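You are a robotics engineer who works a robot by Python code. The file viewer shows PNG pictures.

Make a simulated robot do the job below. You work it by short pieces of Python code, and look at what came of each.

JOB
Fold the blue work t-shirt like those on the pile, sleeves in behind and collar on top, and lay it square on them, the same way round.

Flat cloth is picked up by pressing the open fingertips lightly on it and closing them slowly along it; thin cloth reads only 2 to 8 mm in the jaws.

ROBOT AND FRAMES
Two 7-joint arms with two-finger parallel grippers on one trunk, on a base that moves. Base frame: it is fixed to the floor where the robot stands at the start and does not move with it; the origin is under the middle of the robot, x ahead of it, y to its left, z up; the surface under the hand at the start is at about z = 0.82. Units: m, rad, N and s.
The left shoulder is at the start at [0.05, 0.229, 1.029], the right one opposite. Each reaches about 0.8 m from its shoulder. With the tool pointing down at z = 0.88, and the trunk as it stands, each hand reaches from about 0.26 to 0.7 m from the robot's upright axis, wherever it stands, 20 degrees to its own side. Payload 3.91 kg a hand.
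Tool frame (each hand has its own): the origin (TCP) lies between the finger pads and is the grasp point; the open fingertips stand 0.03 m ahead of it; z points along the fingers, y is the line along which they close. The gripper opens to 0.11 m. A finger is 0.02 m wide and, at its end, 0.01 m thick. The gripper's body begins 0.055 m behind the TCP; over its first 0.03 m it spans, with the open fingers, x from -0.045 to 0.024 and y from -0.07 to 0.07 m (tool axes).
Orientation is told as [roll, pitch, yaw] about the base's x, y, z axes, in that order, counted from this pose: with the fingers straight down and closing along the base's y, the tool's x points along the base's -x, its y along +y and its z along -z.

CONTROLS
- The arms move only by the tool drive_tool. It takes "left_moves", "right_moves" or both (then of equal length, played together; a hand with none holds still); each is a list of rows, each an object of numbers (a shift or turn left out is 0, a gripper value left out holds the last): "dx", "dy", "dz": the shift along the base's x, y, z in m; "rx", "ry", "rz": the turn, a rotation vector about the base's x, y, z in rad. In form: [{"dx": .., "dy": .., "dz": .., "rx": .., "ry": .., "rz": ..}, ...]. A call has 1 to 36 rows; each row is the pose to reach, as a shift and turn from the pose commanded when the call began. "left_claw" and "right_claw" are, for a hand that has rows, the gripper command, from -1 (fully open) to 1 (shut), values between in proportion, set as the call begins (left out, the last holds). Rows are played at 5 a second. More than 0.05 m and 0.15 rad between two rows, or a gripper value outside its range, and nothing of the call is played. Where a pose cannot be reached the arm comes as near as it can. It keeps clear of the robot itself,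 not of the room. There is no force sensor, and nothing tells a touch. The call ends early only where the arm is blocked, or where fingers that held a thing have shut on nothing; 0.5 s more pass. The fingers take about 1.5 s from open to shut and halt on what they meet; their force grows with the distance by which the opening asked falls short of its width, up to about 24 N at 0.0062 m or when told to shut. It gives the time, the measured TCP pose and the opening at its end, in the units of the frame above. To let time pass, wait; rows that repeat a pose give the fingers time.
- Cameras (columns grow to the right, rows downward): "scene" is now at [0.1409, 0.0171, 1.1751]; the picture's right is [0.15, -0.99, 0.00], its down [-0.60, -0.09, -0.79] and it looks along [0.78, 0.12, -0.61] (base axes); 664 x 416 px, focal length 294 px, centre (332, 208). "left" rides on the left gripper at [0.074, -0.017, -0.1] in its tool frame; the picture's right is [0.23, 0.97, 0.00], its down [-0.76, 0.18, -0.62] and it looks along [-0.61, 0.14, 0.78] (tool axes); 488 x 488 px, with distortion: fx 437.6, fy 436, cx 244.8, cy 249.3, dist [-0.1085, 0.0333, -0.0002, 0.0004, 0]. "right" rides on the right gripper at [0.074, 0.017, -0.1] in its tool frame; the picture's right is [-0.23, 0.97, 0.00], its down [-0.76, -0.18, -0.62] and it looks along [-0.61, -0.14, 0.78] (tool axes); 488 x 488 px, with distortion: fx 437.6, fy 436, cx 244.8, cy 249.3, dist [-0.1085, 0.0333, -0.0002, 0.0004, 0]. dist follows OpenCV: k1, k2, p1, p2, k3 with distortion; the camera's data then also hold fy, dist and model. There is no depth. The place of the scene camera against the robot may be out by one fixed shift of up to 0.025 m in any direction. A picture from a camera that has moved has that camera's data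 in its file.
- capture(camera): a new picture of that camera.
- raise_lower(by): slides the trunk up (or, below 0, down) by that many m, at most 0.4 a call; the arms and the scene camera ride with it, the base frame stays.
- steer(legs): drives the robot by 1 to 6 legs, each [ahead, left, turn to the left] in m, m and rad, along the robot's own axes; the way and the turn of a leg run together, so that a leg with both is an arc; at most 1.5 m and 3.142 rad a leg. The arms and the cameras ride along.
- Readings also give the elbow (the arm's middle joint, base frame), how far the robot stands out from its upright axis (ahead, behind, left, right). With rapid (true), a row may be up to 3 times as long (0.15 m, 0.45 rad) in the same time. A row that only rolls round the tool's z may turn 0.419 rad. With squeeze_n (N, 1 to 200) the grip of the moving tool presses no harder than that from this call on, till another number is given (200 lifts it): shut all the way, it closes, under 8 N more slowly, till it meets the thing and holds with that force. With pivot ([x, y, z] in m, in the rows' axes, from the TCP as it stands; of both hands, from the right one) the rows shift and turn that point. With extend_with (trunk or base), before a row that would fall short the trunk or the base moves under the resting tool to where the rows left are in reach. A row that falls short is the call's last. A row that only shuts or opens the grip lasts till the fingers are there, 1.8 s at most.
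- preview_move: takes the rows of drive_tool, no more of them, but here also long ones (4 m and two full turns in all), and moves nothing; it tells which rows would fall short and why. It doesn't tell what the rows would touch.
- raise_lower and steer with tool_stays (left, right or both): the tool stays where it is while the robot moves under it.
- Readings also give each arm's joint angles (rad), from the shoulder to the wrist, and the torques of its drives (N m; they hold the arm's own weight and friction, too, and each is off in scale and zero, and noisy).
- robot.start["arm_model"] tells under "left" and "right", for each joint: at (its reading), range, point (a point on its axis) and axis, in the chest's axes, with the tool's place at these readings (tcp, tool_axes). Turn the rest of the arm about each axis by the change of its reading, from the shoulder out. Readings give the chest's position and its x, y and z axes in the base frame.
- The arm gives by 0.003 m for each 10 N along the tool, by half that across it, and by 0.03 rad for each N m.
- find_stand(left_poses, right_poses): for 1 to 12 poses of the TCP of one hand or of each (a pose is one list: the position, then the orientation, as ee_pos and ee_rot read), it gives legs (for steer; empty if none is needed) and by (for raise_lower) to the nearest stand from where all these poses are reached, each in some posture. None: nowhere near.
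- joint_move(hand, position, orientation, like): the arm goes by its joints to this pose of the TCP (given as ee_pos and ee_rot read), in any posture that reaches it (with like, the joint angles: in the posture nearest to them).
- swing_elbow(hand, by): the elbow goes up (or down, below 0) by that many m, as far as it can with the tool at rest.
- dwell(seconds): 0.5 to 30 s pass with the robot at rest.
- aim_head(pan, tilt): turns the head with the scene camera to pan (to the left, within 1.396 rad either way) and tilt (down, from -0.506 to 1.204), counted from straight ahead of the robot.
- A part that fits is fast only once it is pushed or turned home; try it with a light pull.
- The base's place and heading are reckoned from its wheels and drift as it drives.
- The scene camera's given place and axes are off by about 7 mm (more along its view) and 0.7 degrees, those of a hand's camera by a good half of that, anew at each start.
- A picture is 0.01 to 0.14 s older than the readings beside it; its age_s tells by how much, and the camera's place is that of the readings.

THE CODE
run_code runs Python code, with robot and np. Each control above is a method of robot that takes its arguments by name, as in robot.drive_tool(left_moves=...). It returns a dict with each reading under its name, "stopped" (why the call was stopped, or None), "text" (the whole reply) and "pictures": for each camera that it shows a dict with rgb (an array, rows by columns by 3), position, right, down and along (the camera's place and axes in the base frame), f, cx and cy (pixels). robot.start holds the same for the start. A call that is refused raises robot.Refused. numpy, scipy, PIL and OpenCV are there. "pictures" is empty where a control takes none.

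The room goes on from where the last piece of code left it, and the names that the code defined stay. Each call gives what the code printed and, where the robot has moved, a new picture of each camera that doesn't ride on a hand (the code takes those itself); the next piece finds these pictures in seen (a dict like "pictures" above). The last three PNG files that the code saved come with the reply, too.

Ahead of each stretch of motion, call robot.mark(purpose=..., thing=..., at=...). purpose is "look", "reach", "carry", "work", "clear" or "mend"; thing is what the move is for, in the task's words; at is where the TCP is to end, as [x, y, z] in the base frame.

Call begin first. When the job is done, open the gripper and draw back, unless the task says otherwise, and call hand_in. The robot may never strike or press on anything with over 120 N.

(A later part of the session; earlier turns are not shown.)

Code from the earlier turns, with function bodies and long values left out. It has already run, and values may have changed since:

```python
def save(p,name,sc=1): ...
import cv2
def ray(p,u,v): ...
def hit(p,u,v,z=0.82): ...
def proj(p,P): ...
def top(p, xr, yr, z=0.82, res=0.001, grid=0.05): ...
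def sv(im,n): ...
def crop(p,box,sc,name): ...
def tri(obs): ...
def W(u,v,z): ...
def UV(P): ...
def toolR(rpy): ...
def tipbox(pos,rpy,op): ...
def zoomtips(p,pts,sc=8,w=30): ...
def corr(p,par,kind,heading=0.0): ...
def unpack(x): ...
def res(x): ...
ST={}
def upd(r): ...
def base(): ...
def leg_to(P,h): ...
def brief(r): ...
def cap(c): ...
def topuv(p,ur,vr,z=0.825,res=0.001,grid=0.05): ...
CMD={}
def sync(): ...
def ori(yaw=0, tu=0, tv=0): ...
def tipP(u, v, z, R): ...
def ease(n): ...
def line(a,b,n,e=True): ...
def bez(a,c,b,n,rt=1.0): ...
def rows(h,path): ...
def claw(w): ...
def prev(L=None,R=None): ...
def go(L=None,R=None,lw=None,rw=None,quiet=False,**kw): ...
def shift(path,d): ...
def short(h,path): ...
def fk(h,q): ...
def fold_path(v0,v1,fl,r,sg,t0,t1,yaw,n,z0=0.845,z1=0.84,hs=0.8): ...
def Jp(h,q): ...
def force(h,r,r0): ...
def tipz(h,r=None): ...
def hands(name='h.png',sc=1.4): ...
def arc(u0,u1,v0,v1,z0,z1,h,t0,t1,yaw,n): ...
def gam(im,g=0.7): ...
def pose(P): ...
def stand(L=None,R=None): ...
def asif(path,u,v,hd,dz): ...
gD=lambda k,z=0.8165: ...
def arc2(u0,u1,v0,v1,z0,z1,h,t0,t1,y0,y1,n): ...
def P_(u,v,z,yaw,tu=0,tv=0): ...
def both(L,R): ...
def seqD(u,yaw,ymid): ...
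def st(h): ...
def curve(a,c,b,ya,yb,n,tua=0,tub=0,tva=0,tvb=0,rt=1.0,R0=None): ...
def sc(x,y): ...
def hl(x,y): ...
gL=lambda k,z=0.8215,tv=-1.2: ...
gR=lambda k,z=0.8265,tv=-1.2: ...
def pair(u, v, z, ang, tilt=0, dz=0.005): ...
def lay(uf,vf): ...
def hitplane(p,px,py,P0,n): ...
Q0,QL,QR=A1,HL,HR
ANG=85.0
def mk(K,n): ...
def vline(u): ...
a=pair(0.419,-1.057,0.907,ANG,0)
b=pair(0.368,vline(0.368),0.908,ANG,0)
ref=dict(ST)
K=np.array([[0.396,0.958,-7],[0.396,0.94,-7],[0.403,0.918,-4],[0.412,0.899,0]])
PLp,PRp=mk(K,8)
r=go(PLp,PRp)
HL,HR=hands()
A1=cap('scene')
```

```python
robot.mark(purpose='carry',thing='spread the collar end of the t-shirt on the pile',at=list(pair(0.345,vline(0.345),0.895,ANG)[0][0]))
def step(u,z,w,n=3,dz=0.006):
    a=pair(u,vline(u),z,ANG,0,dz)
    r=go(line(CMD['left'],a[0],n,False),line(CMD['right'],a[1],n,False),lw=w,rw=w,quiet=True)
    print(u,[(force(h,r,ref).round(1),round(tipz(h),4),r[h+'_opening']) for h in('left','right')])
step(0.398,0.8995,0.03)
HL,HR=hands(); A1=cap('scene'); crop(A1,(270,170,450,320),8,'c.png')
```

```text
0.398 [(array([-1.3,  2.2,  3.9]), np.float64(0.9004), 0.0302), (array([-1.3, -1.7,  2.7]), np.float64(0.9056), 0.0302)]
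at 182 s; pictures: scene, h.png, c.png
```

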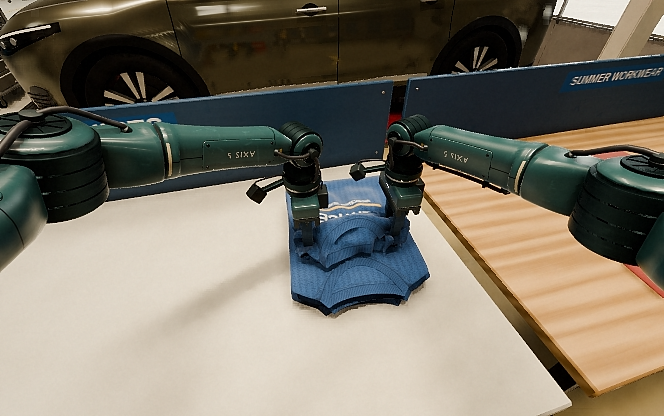

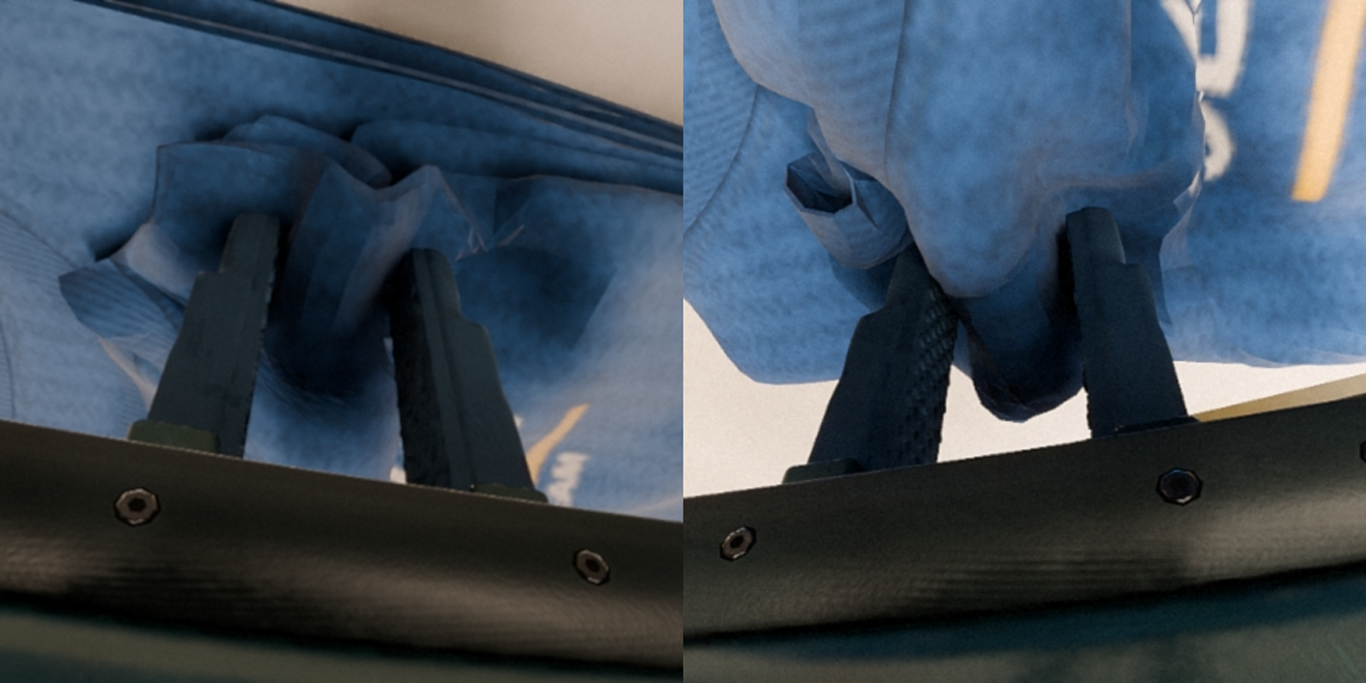

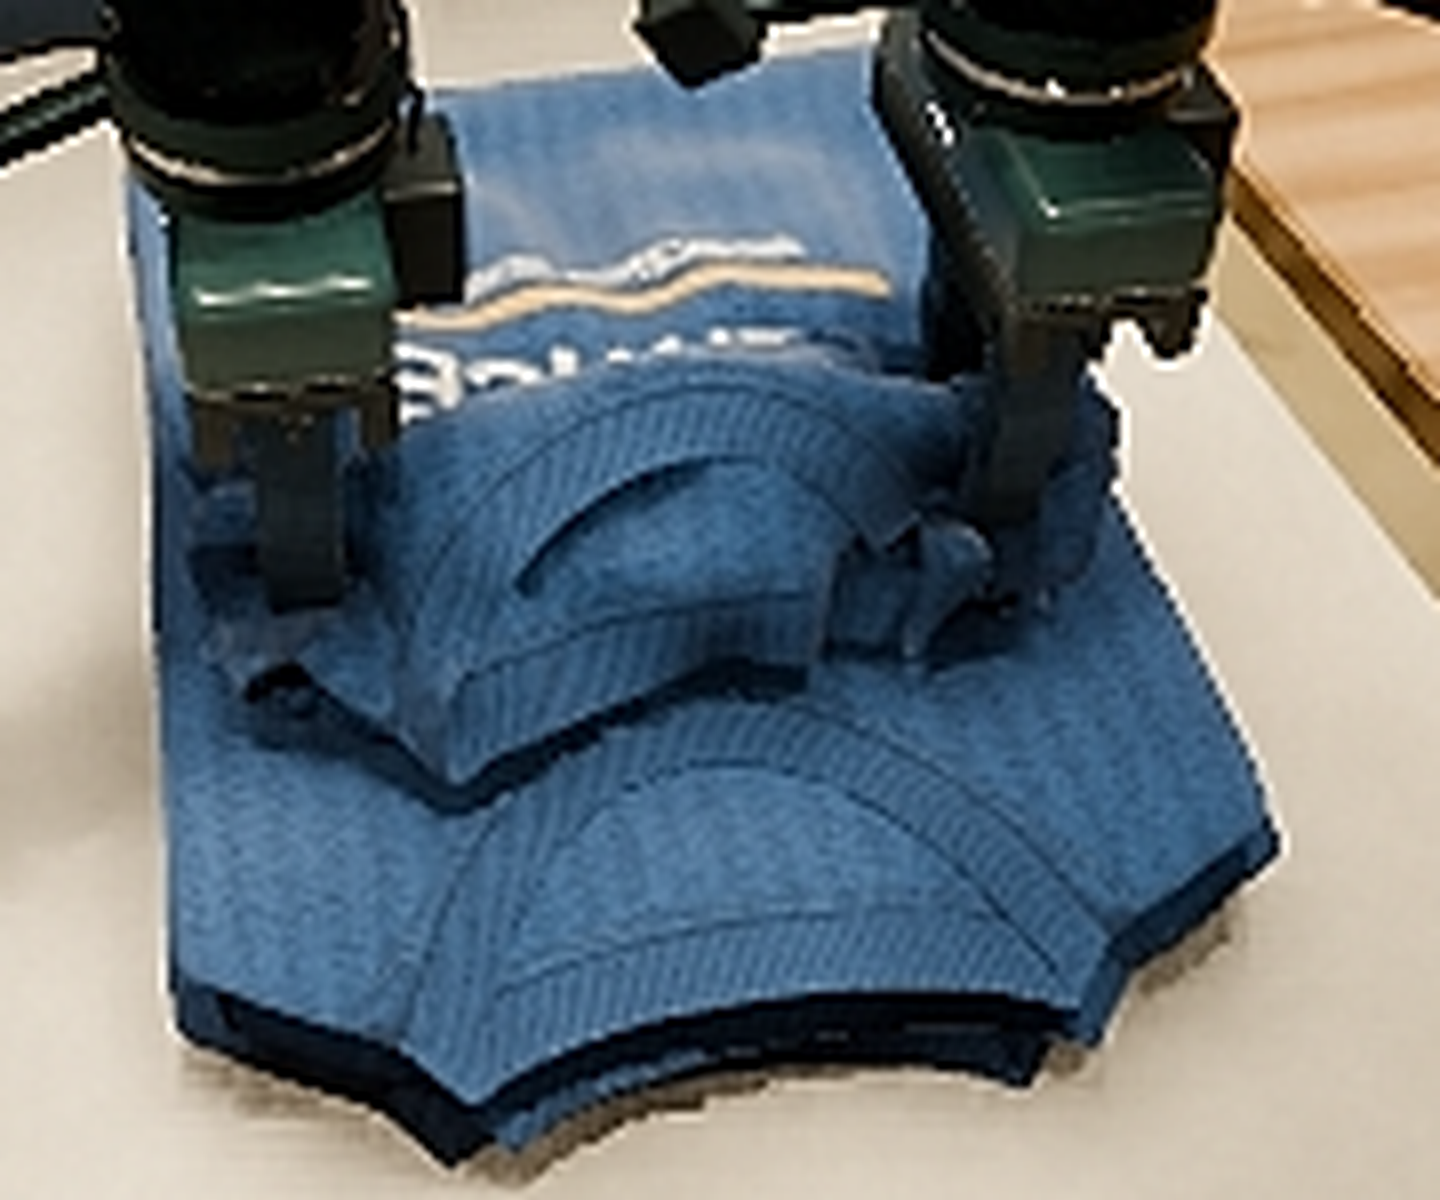

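```python
step(0.378,0.896,0.052,3)
hands('h1.png')
step(0.358,0.894,0.070,3)
HL,HR=hands(); A1=cap('scene'); crop(A1,(270,170,450,320),8,'c.png')
```

```text
0.378 [(array([-1.2,  1.9,  4.6]), np.float64(0.8968), 0.0522), (array([-1. , -2. ,  2.9]), np.float64(0.9019), 0.0524)]
0.358 [(array([-0.9,  3.3,  5.7]), np.float64(0.8947), 0.0705), (array([-0.4, -2. ,  2.8]), np.float64(0.9001), 0.0676)]
at 189 s; pictures: scene, h1.png, h.png, c.png
```

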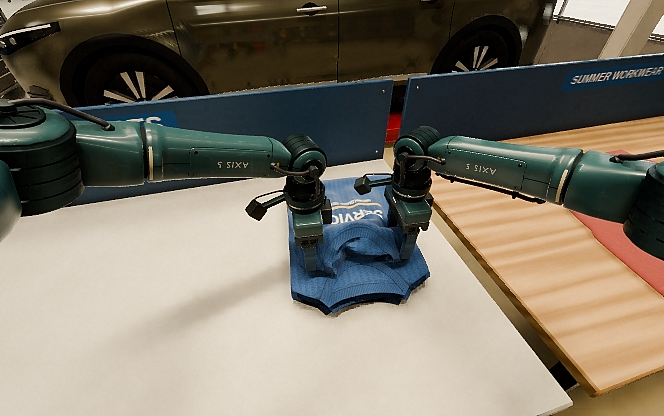

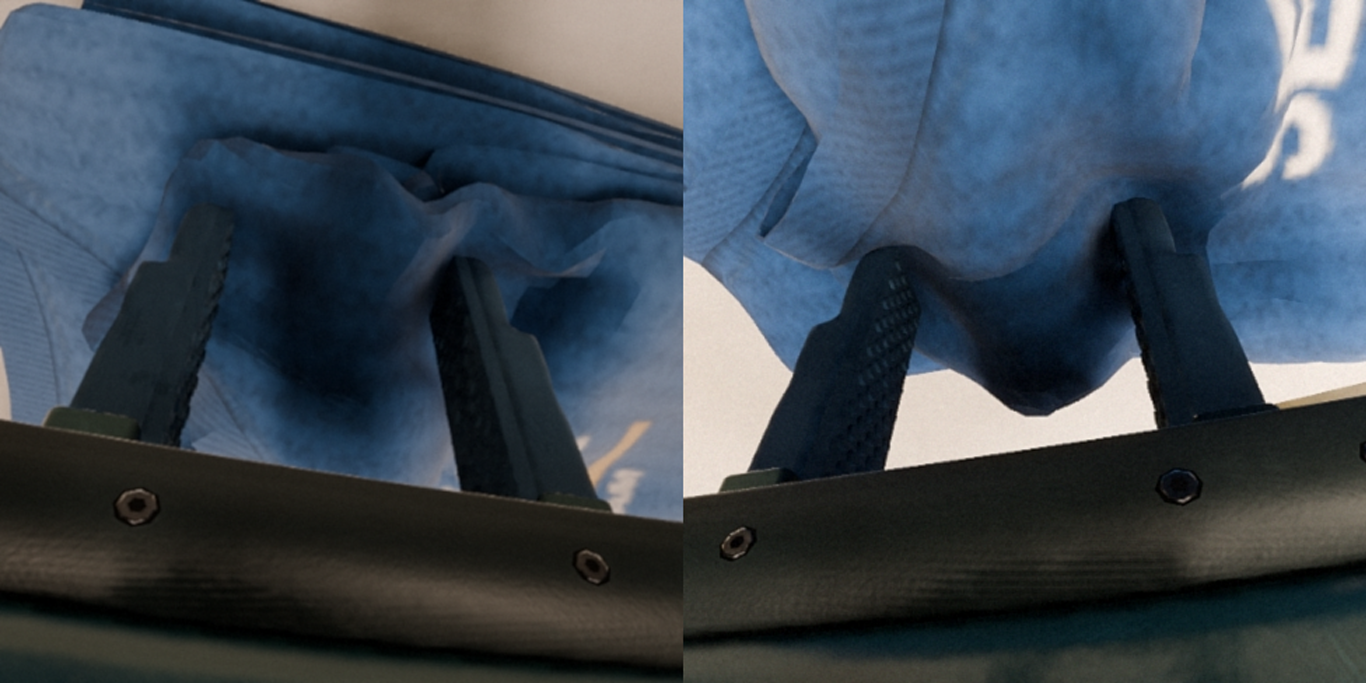

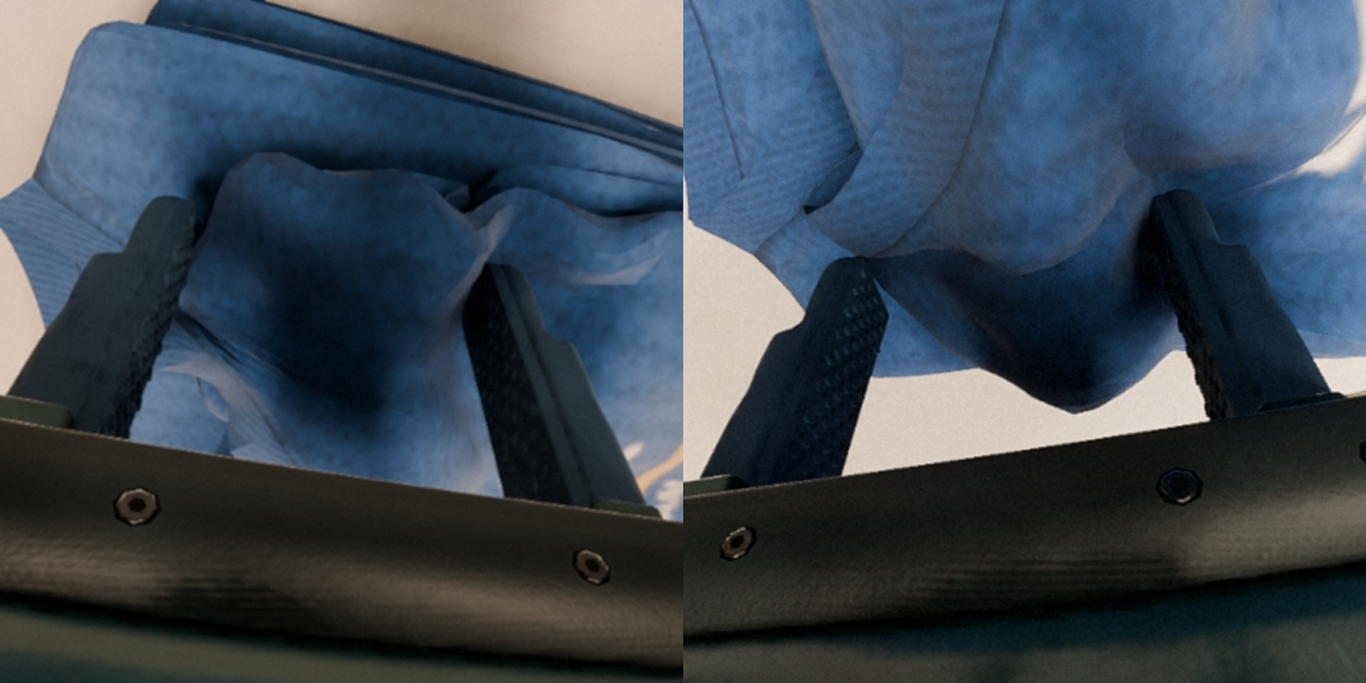

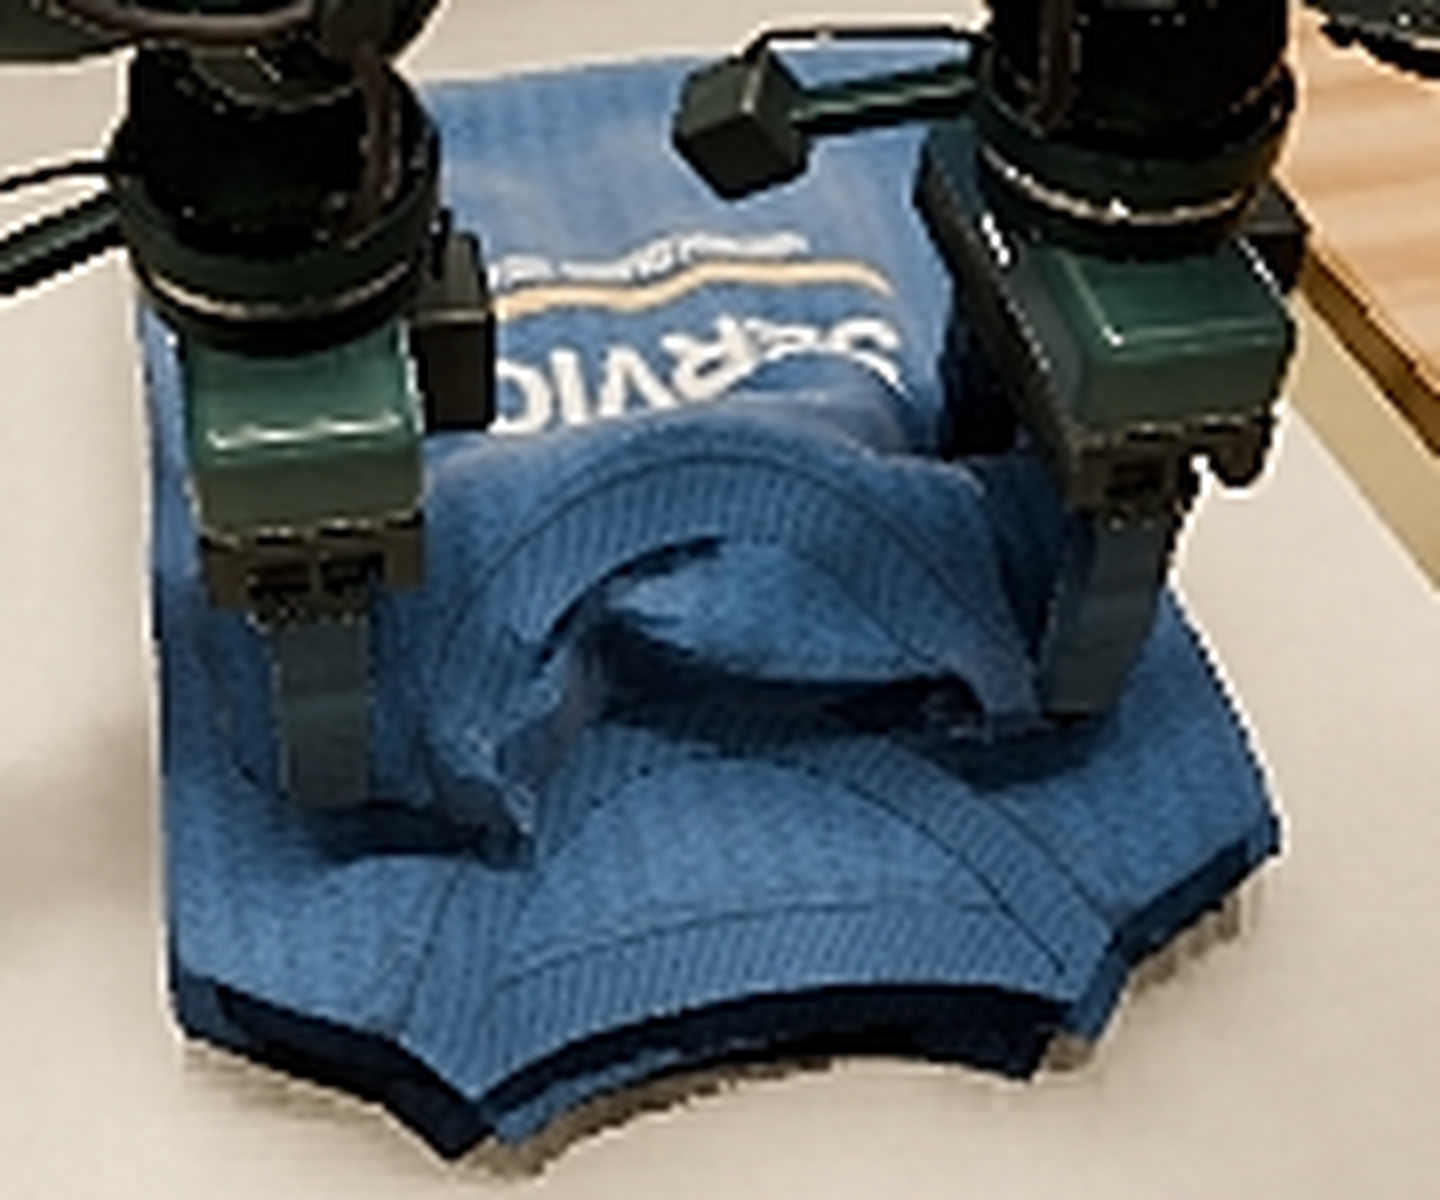

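```python
robot.mark(purpose='mend',thing='grip the rolled-under collar end of the t-shirt',at=list(pair(0.384,vline(0.384),0.89,ANG,4)[0][0]))
def step(u,z,w,n=3,tilt=0,dz=0.006):
    a=pair(u,vline(u),z,ANG,tilt,dz)
    r=go(line(CMD['left'],a[0],n,False),line(CMD['right'],a[1],n,False),lw=w,rw=w,quiet=True)
    print(u,[(force(h,r,ref).round(1),round(float(tipz(h)),4),round(float(tipz(h)-(CMD[h][0]+CMD[h][1].apply([0,0,-.03]))[2]),4),r[h+'_opening']) for h in('left','right')])
step(0.358,0.8875,0.078,3,4)
HL,HR=hands(); A1=cap('scene'); crop(A1,(270,170,450,320),8,'c.png')
```

```text
0.358 [(array([0.1, 0.9, 3.7]), 0.8886, 0.0011, 0.0785), (array([-0.8, -1.8,  2.9]), 0.8938, 0.0003, 0.0777)]
at 191 s; pictures: scene, h.png, c.png
```

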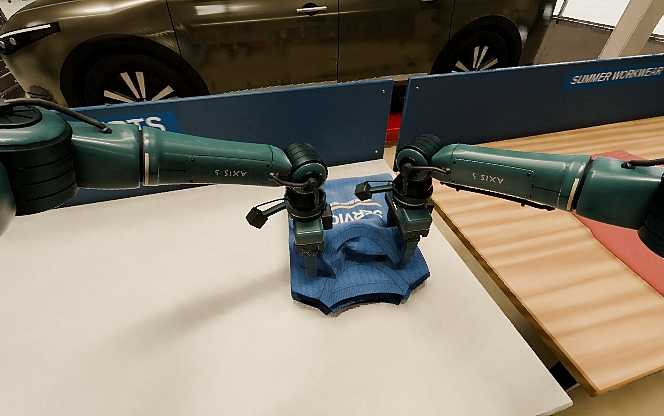

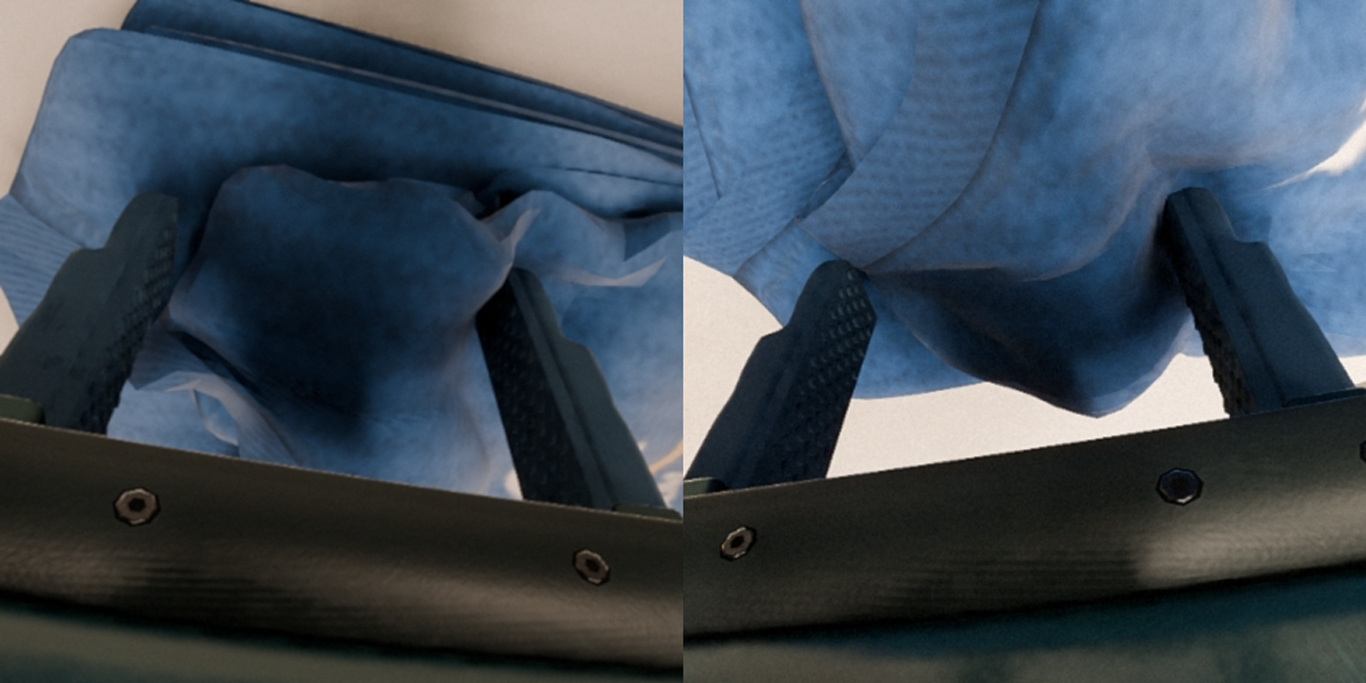

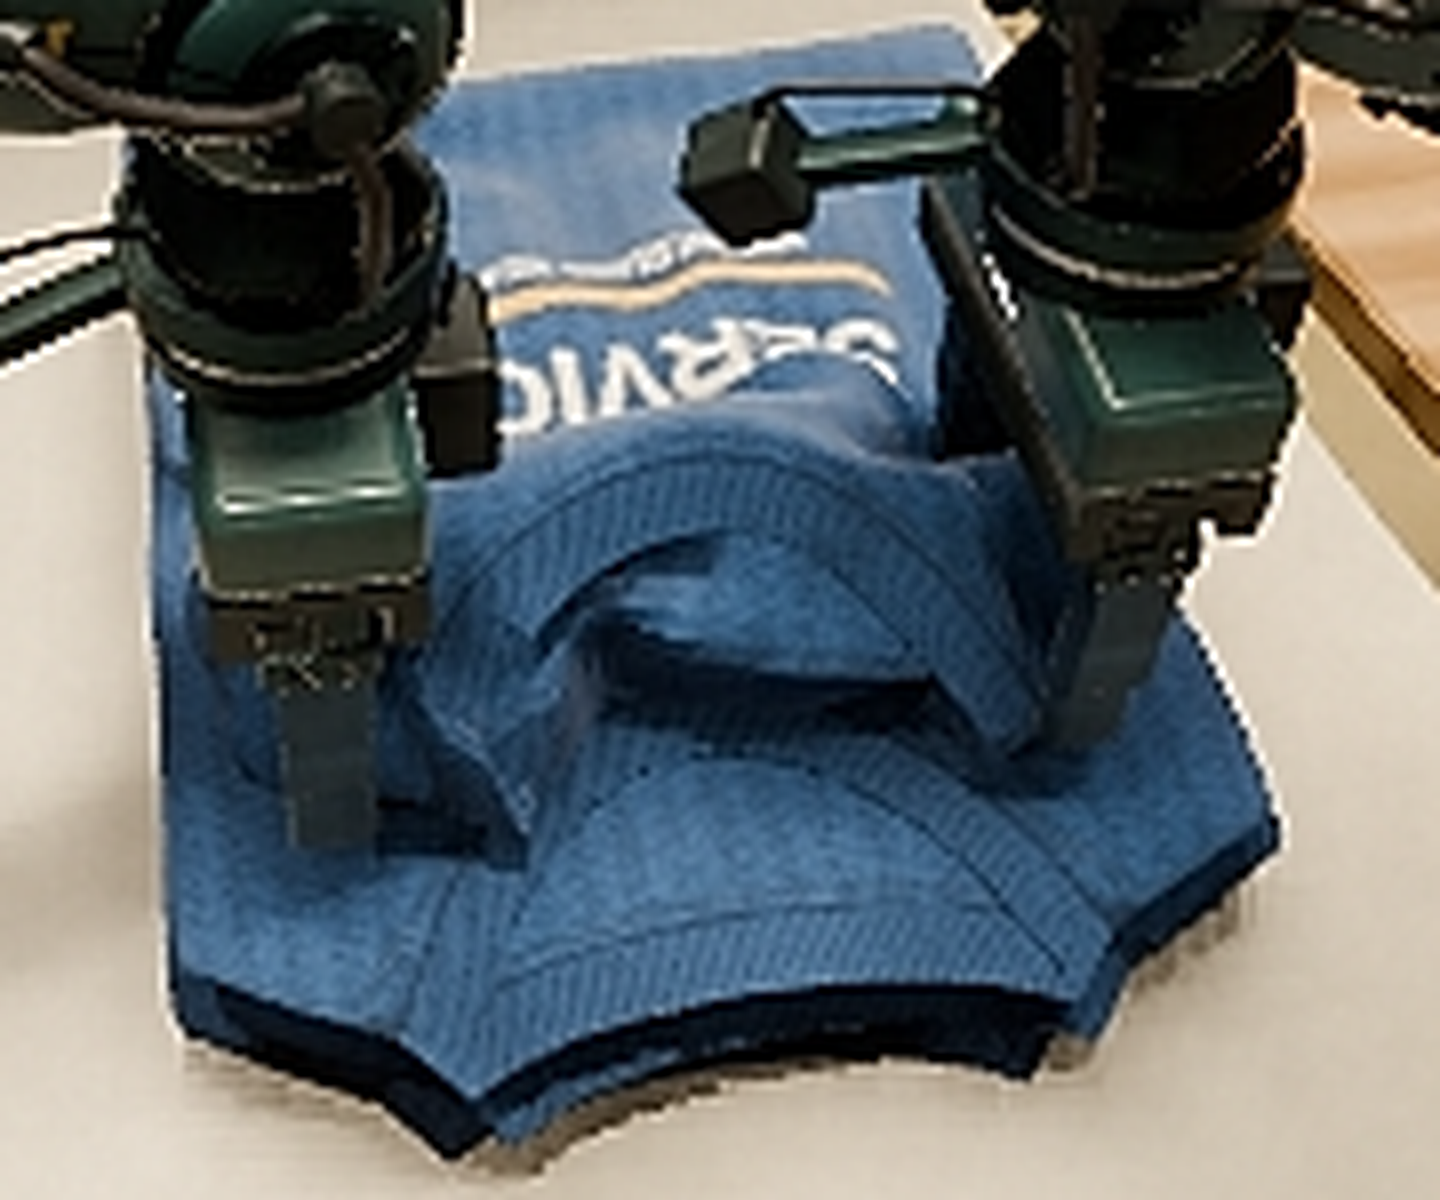

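```python
step(0.358,0.8825,None,2,4)
```

```text
0.358 [(array([-2. ,  3.6, 11. ]), 0.885, 0.0025, 0.0785), (array([-1.5, -2.2,  6.7]), 0.8909, 0.0024, 0.0775)]
at 192 s; pictures: scene
```

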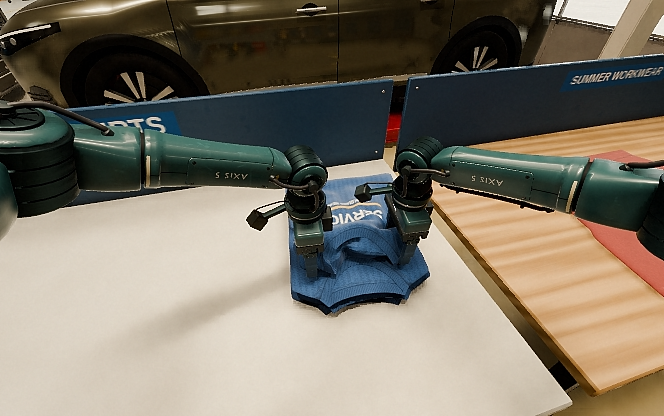

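```python
step(0.372,0.8845,0.05,2,4.5)
step(0.382,0.885,0.03,2,5)
hands('h1.png')
step(0.388,0.8855,0.0,3,5)
HL,HR=hands(); A1=cap('scene'); crop(A1,(270,170,450,320),8,'c.png')
```

```text
0.372 [(array([-0.8,  3.3,  9.2]), 0.8862, 0.0017, 0.0486), (array([-1.5, -1.2,  4.7]), 0.8922, 0.0017, 0.0498)]
0.382 [(array([-2.9,  2.5,  8.7]), 0.8871, 0.0021, 0.0306), (array([-0.7, -1. ,  3.6]), 0.8926, 0.0016, 0.0291)]
0.388 [(array([-2.8,  3. , 12.3]), 0.889, 0.0035, 0.0161), (array([-3.7, -2.5,  6.5]), 0.8941, 0.0026, 0.0154)]
at 198 s; pictures: scene, h1.png, h.png, c.png
```

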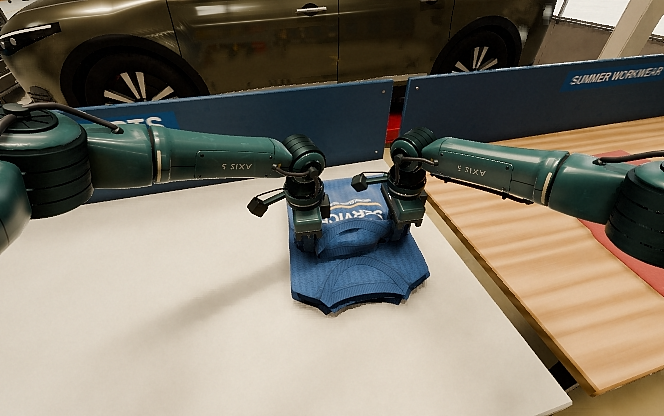

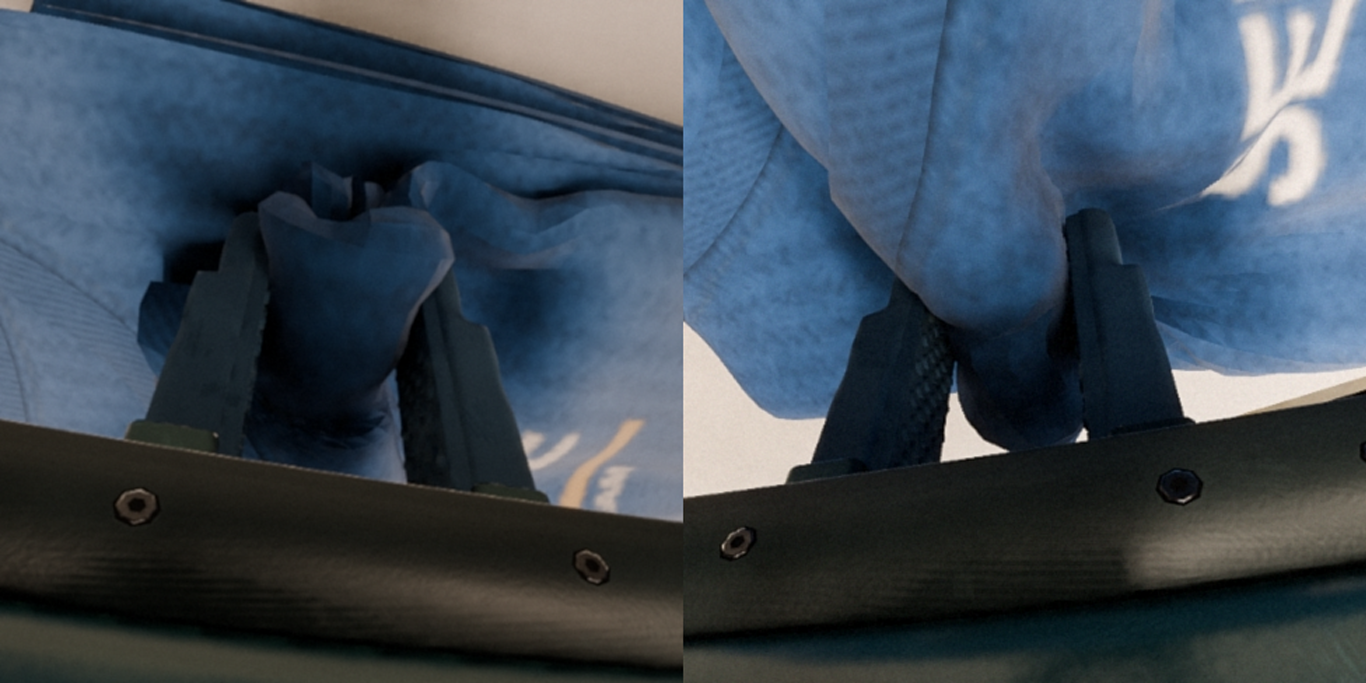

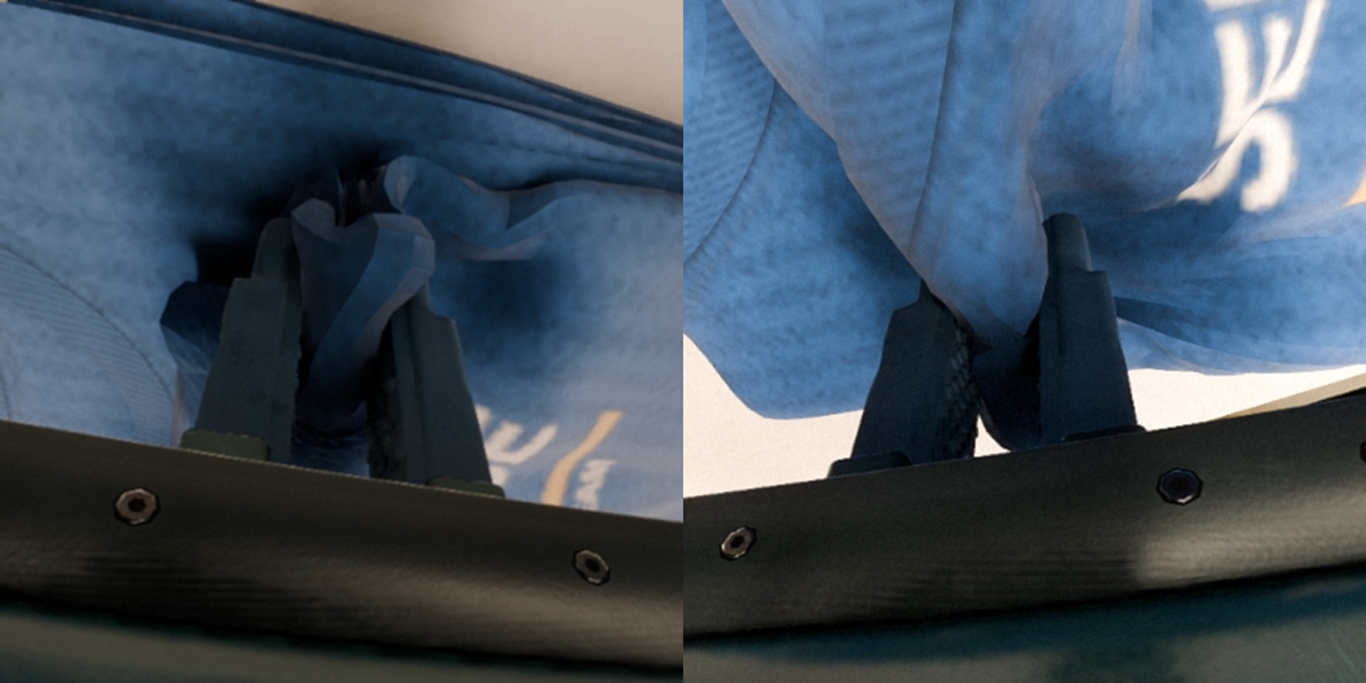

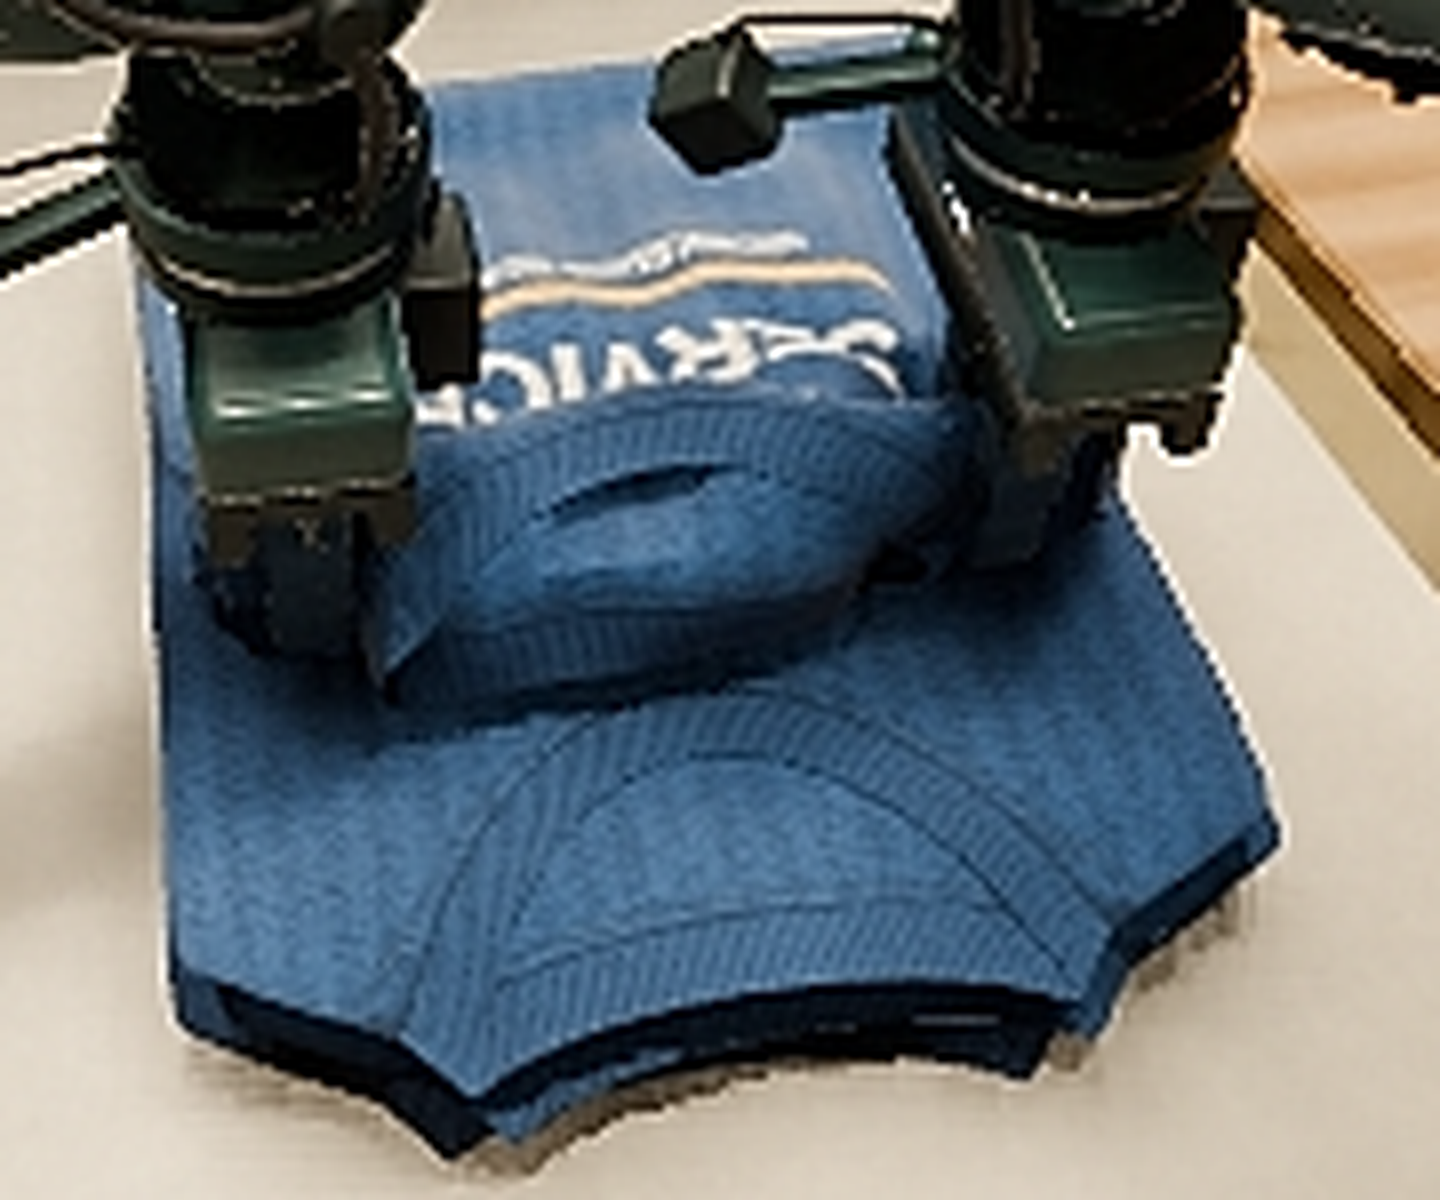

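```python
K=np.array([[0.388,0.889,5],[0.392,0.92,7],[0.425,0.99,14]])
PLp,PRp=mk(K,8); go(PLp,PRp)
HL,HR=hands(); A1=cap('scene'); crop(A1,(270,150,450,320),7,'c.png')
```

```text
stopped None t 200.1 base [ 0.4393 -0.8836 -0.146 ] [-0.1563 -0.8698]
left uvz [ 0.4264 -0.9558] 1.0199 rot [0.244, 0.003, -1.496] op 0.0154 tq [16.66, 0.81, 6.1, -2.99, -0.25, 0.07, 0.12]
right uvz [ 0.4089 -1.1464] 1.0239 rot [0.243, 0.0, -1.499] op 0.0146 tq [17.19, 0.21, 5.45, 0.3, -0.36, -0.28, -0.03]
  left meas-cmd [0.0002 0.0007 0.0008]
  right meas-cmd [-0.0006  0.0003 -0.0002]
at 201 s; pictures: scene, h.png, c.png
```

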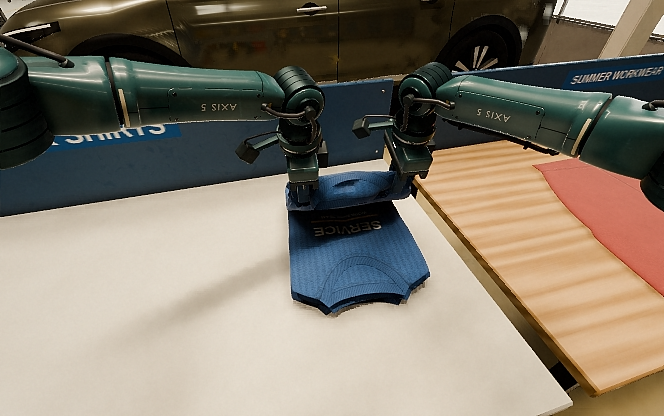

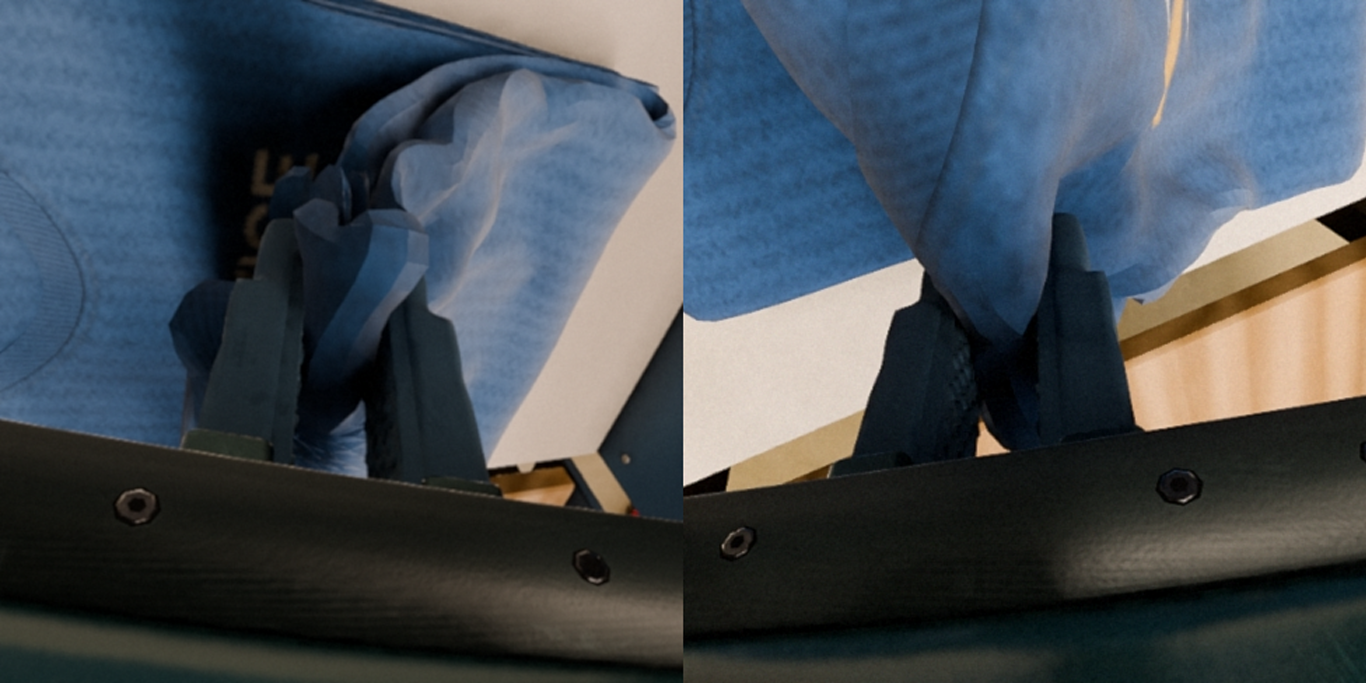

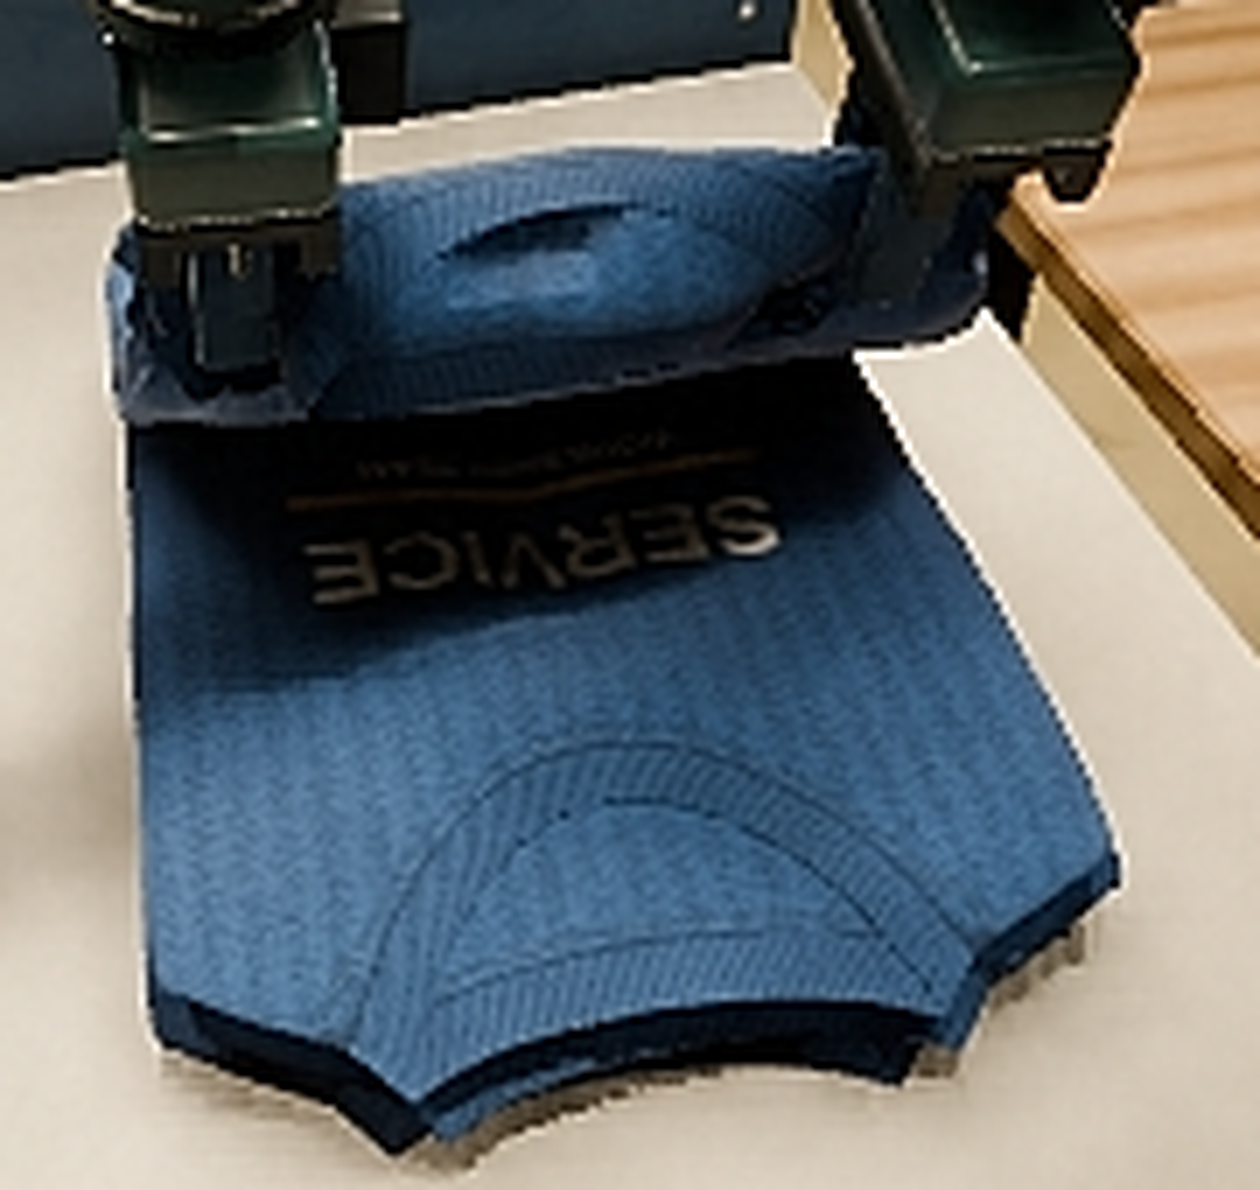

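```python
robot.mark(purpose='mend',thing='carry the t-shirt to the table edge',at=list(W(0.23,-0.61,1.16)))
K=np.array([[0.425,0.99,14],[0.462,1.07,22],[0.465,1.135,26]])
PLp,PRp=mk(K,8); print(both(PLp,PRp)); go(PLp,PRp,quiet=True)
brief(robot.steer(legs=[leg_to(W(-0.385,-0.52,0),base()[2])])); sync()
A1=cap('scene'); sv(topuv(A1,(-0.15,0.7),(-1.3,-0.3),z=0.822,res=0.0009),'t0.png'); hands();
```

```text
every row is in reach
stopped None t 206.0 base [ 0.1589 -0.5638 -0.147 ] [-0.3821 -0.5094]
left uvz [ 0.2312 -0.6021] 1.1614 rot [0.454, 0.0, -1.492] op 0.015 tq [16.73, 0.5, 6.34, -4.19, -0.49, 0.1, 0.04]
right uvz [ 0.2155 -0.7928] 1.1655 rot [0.45, -0.002, -1.494] op 0.0144 tq [17.54, 0.07, 5.49, -0.92, -0.35, -0.4, -0.08]
at 208 s; pictures: scene, t0.png, h.png
```

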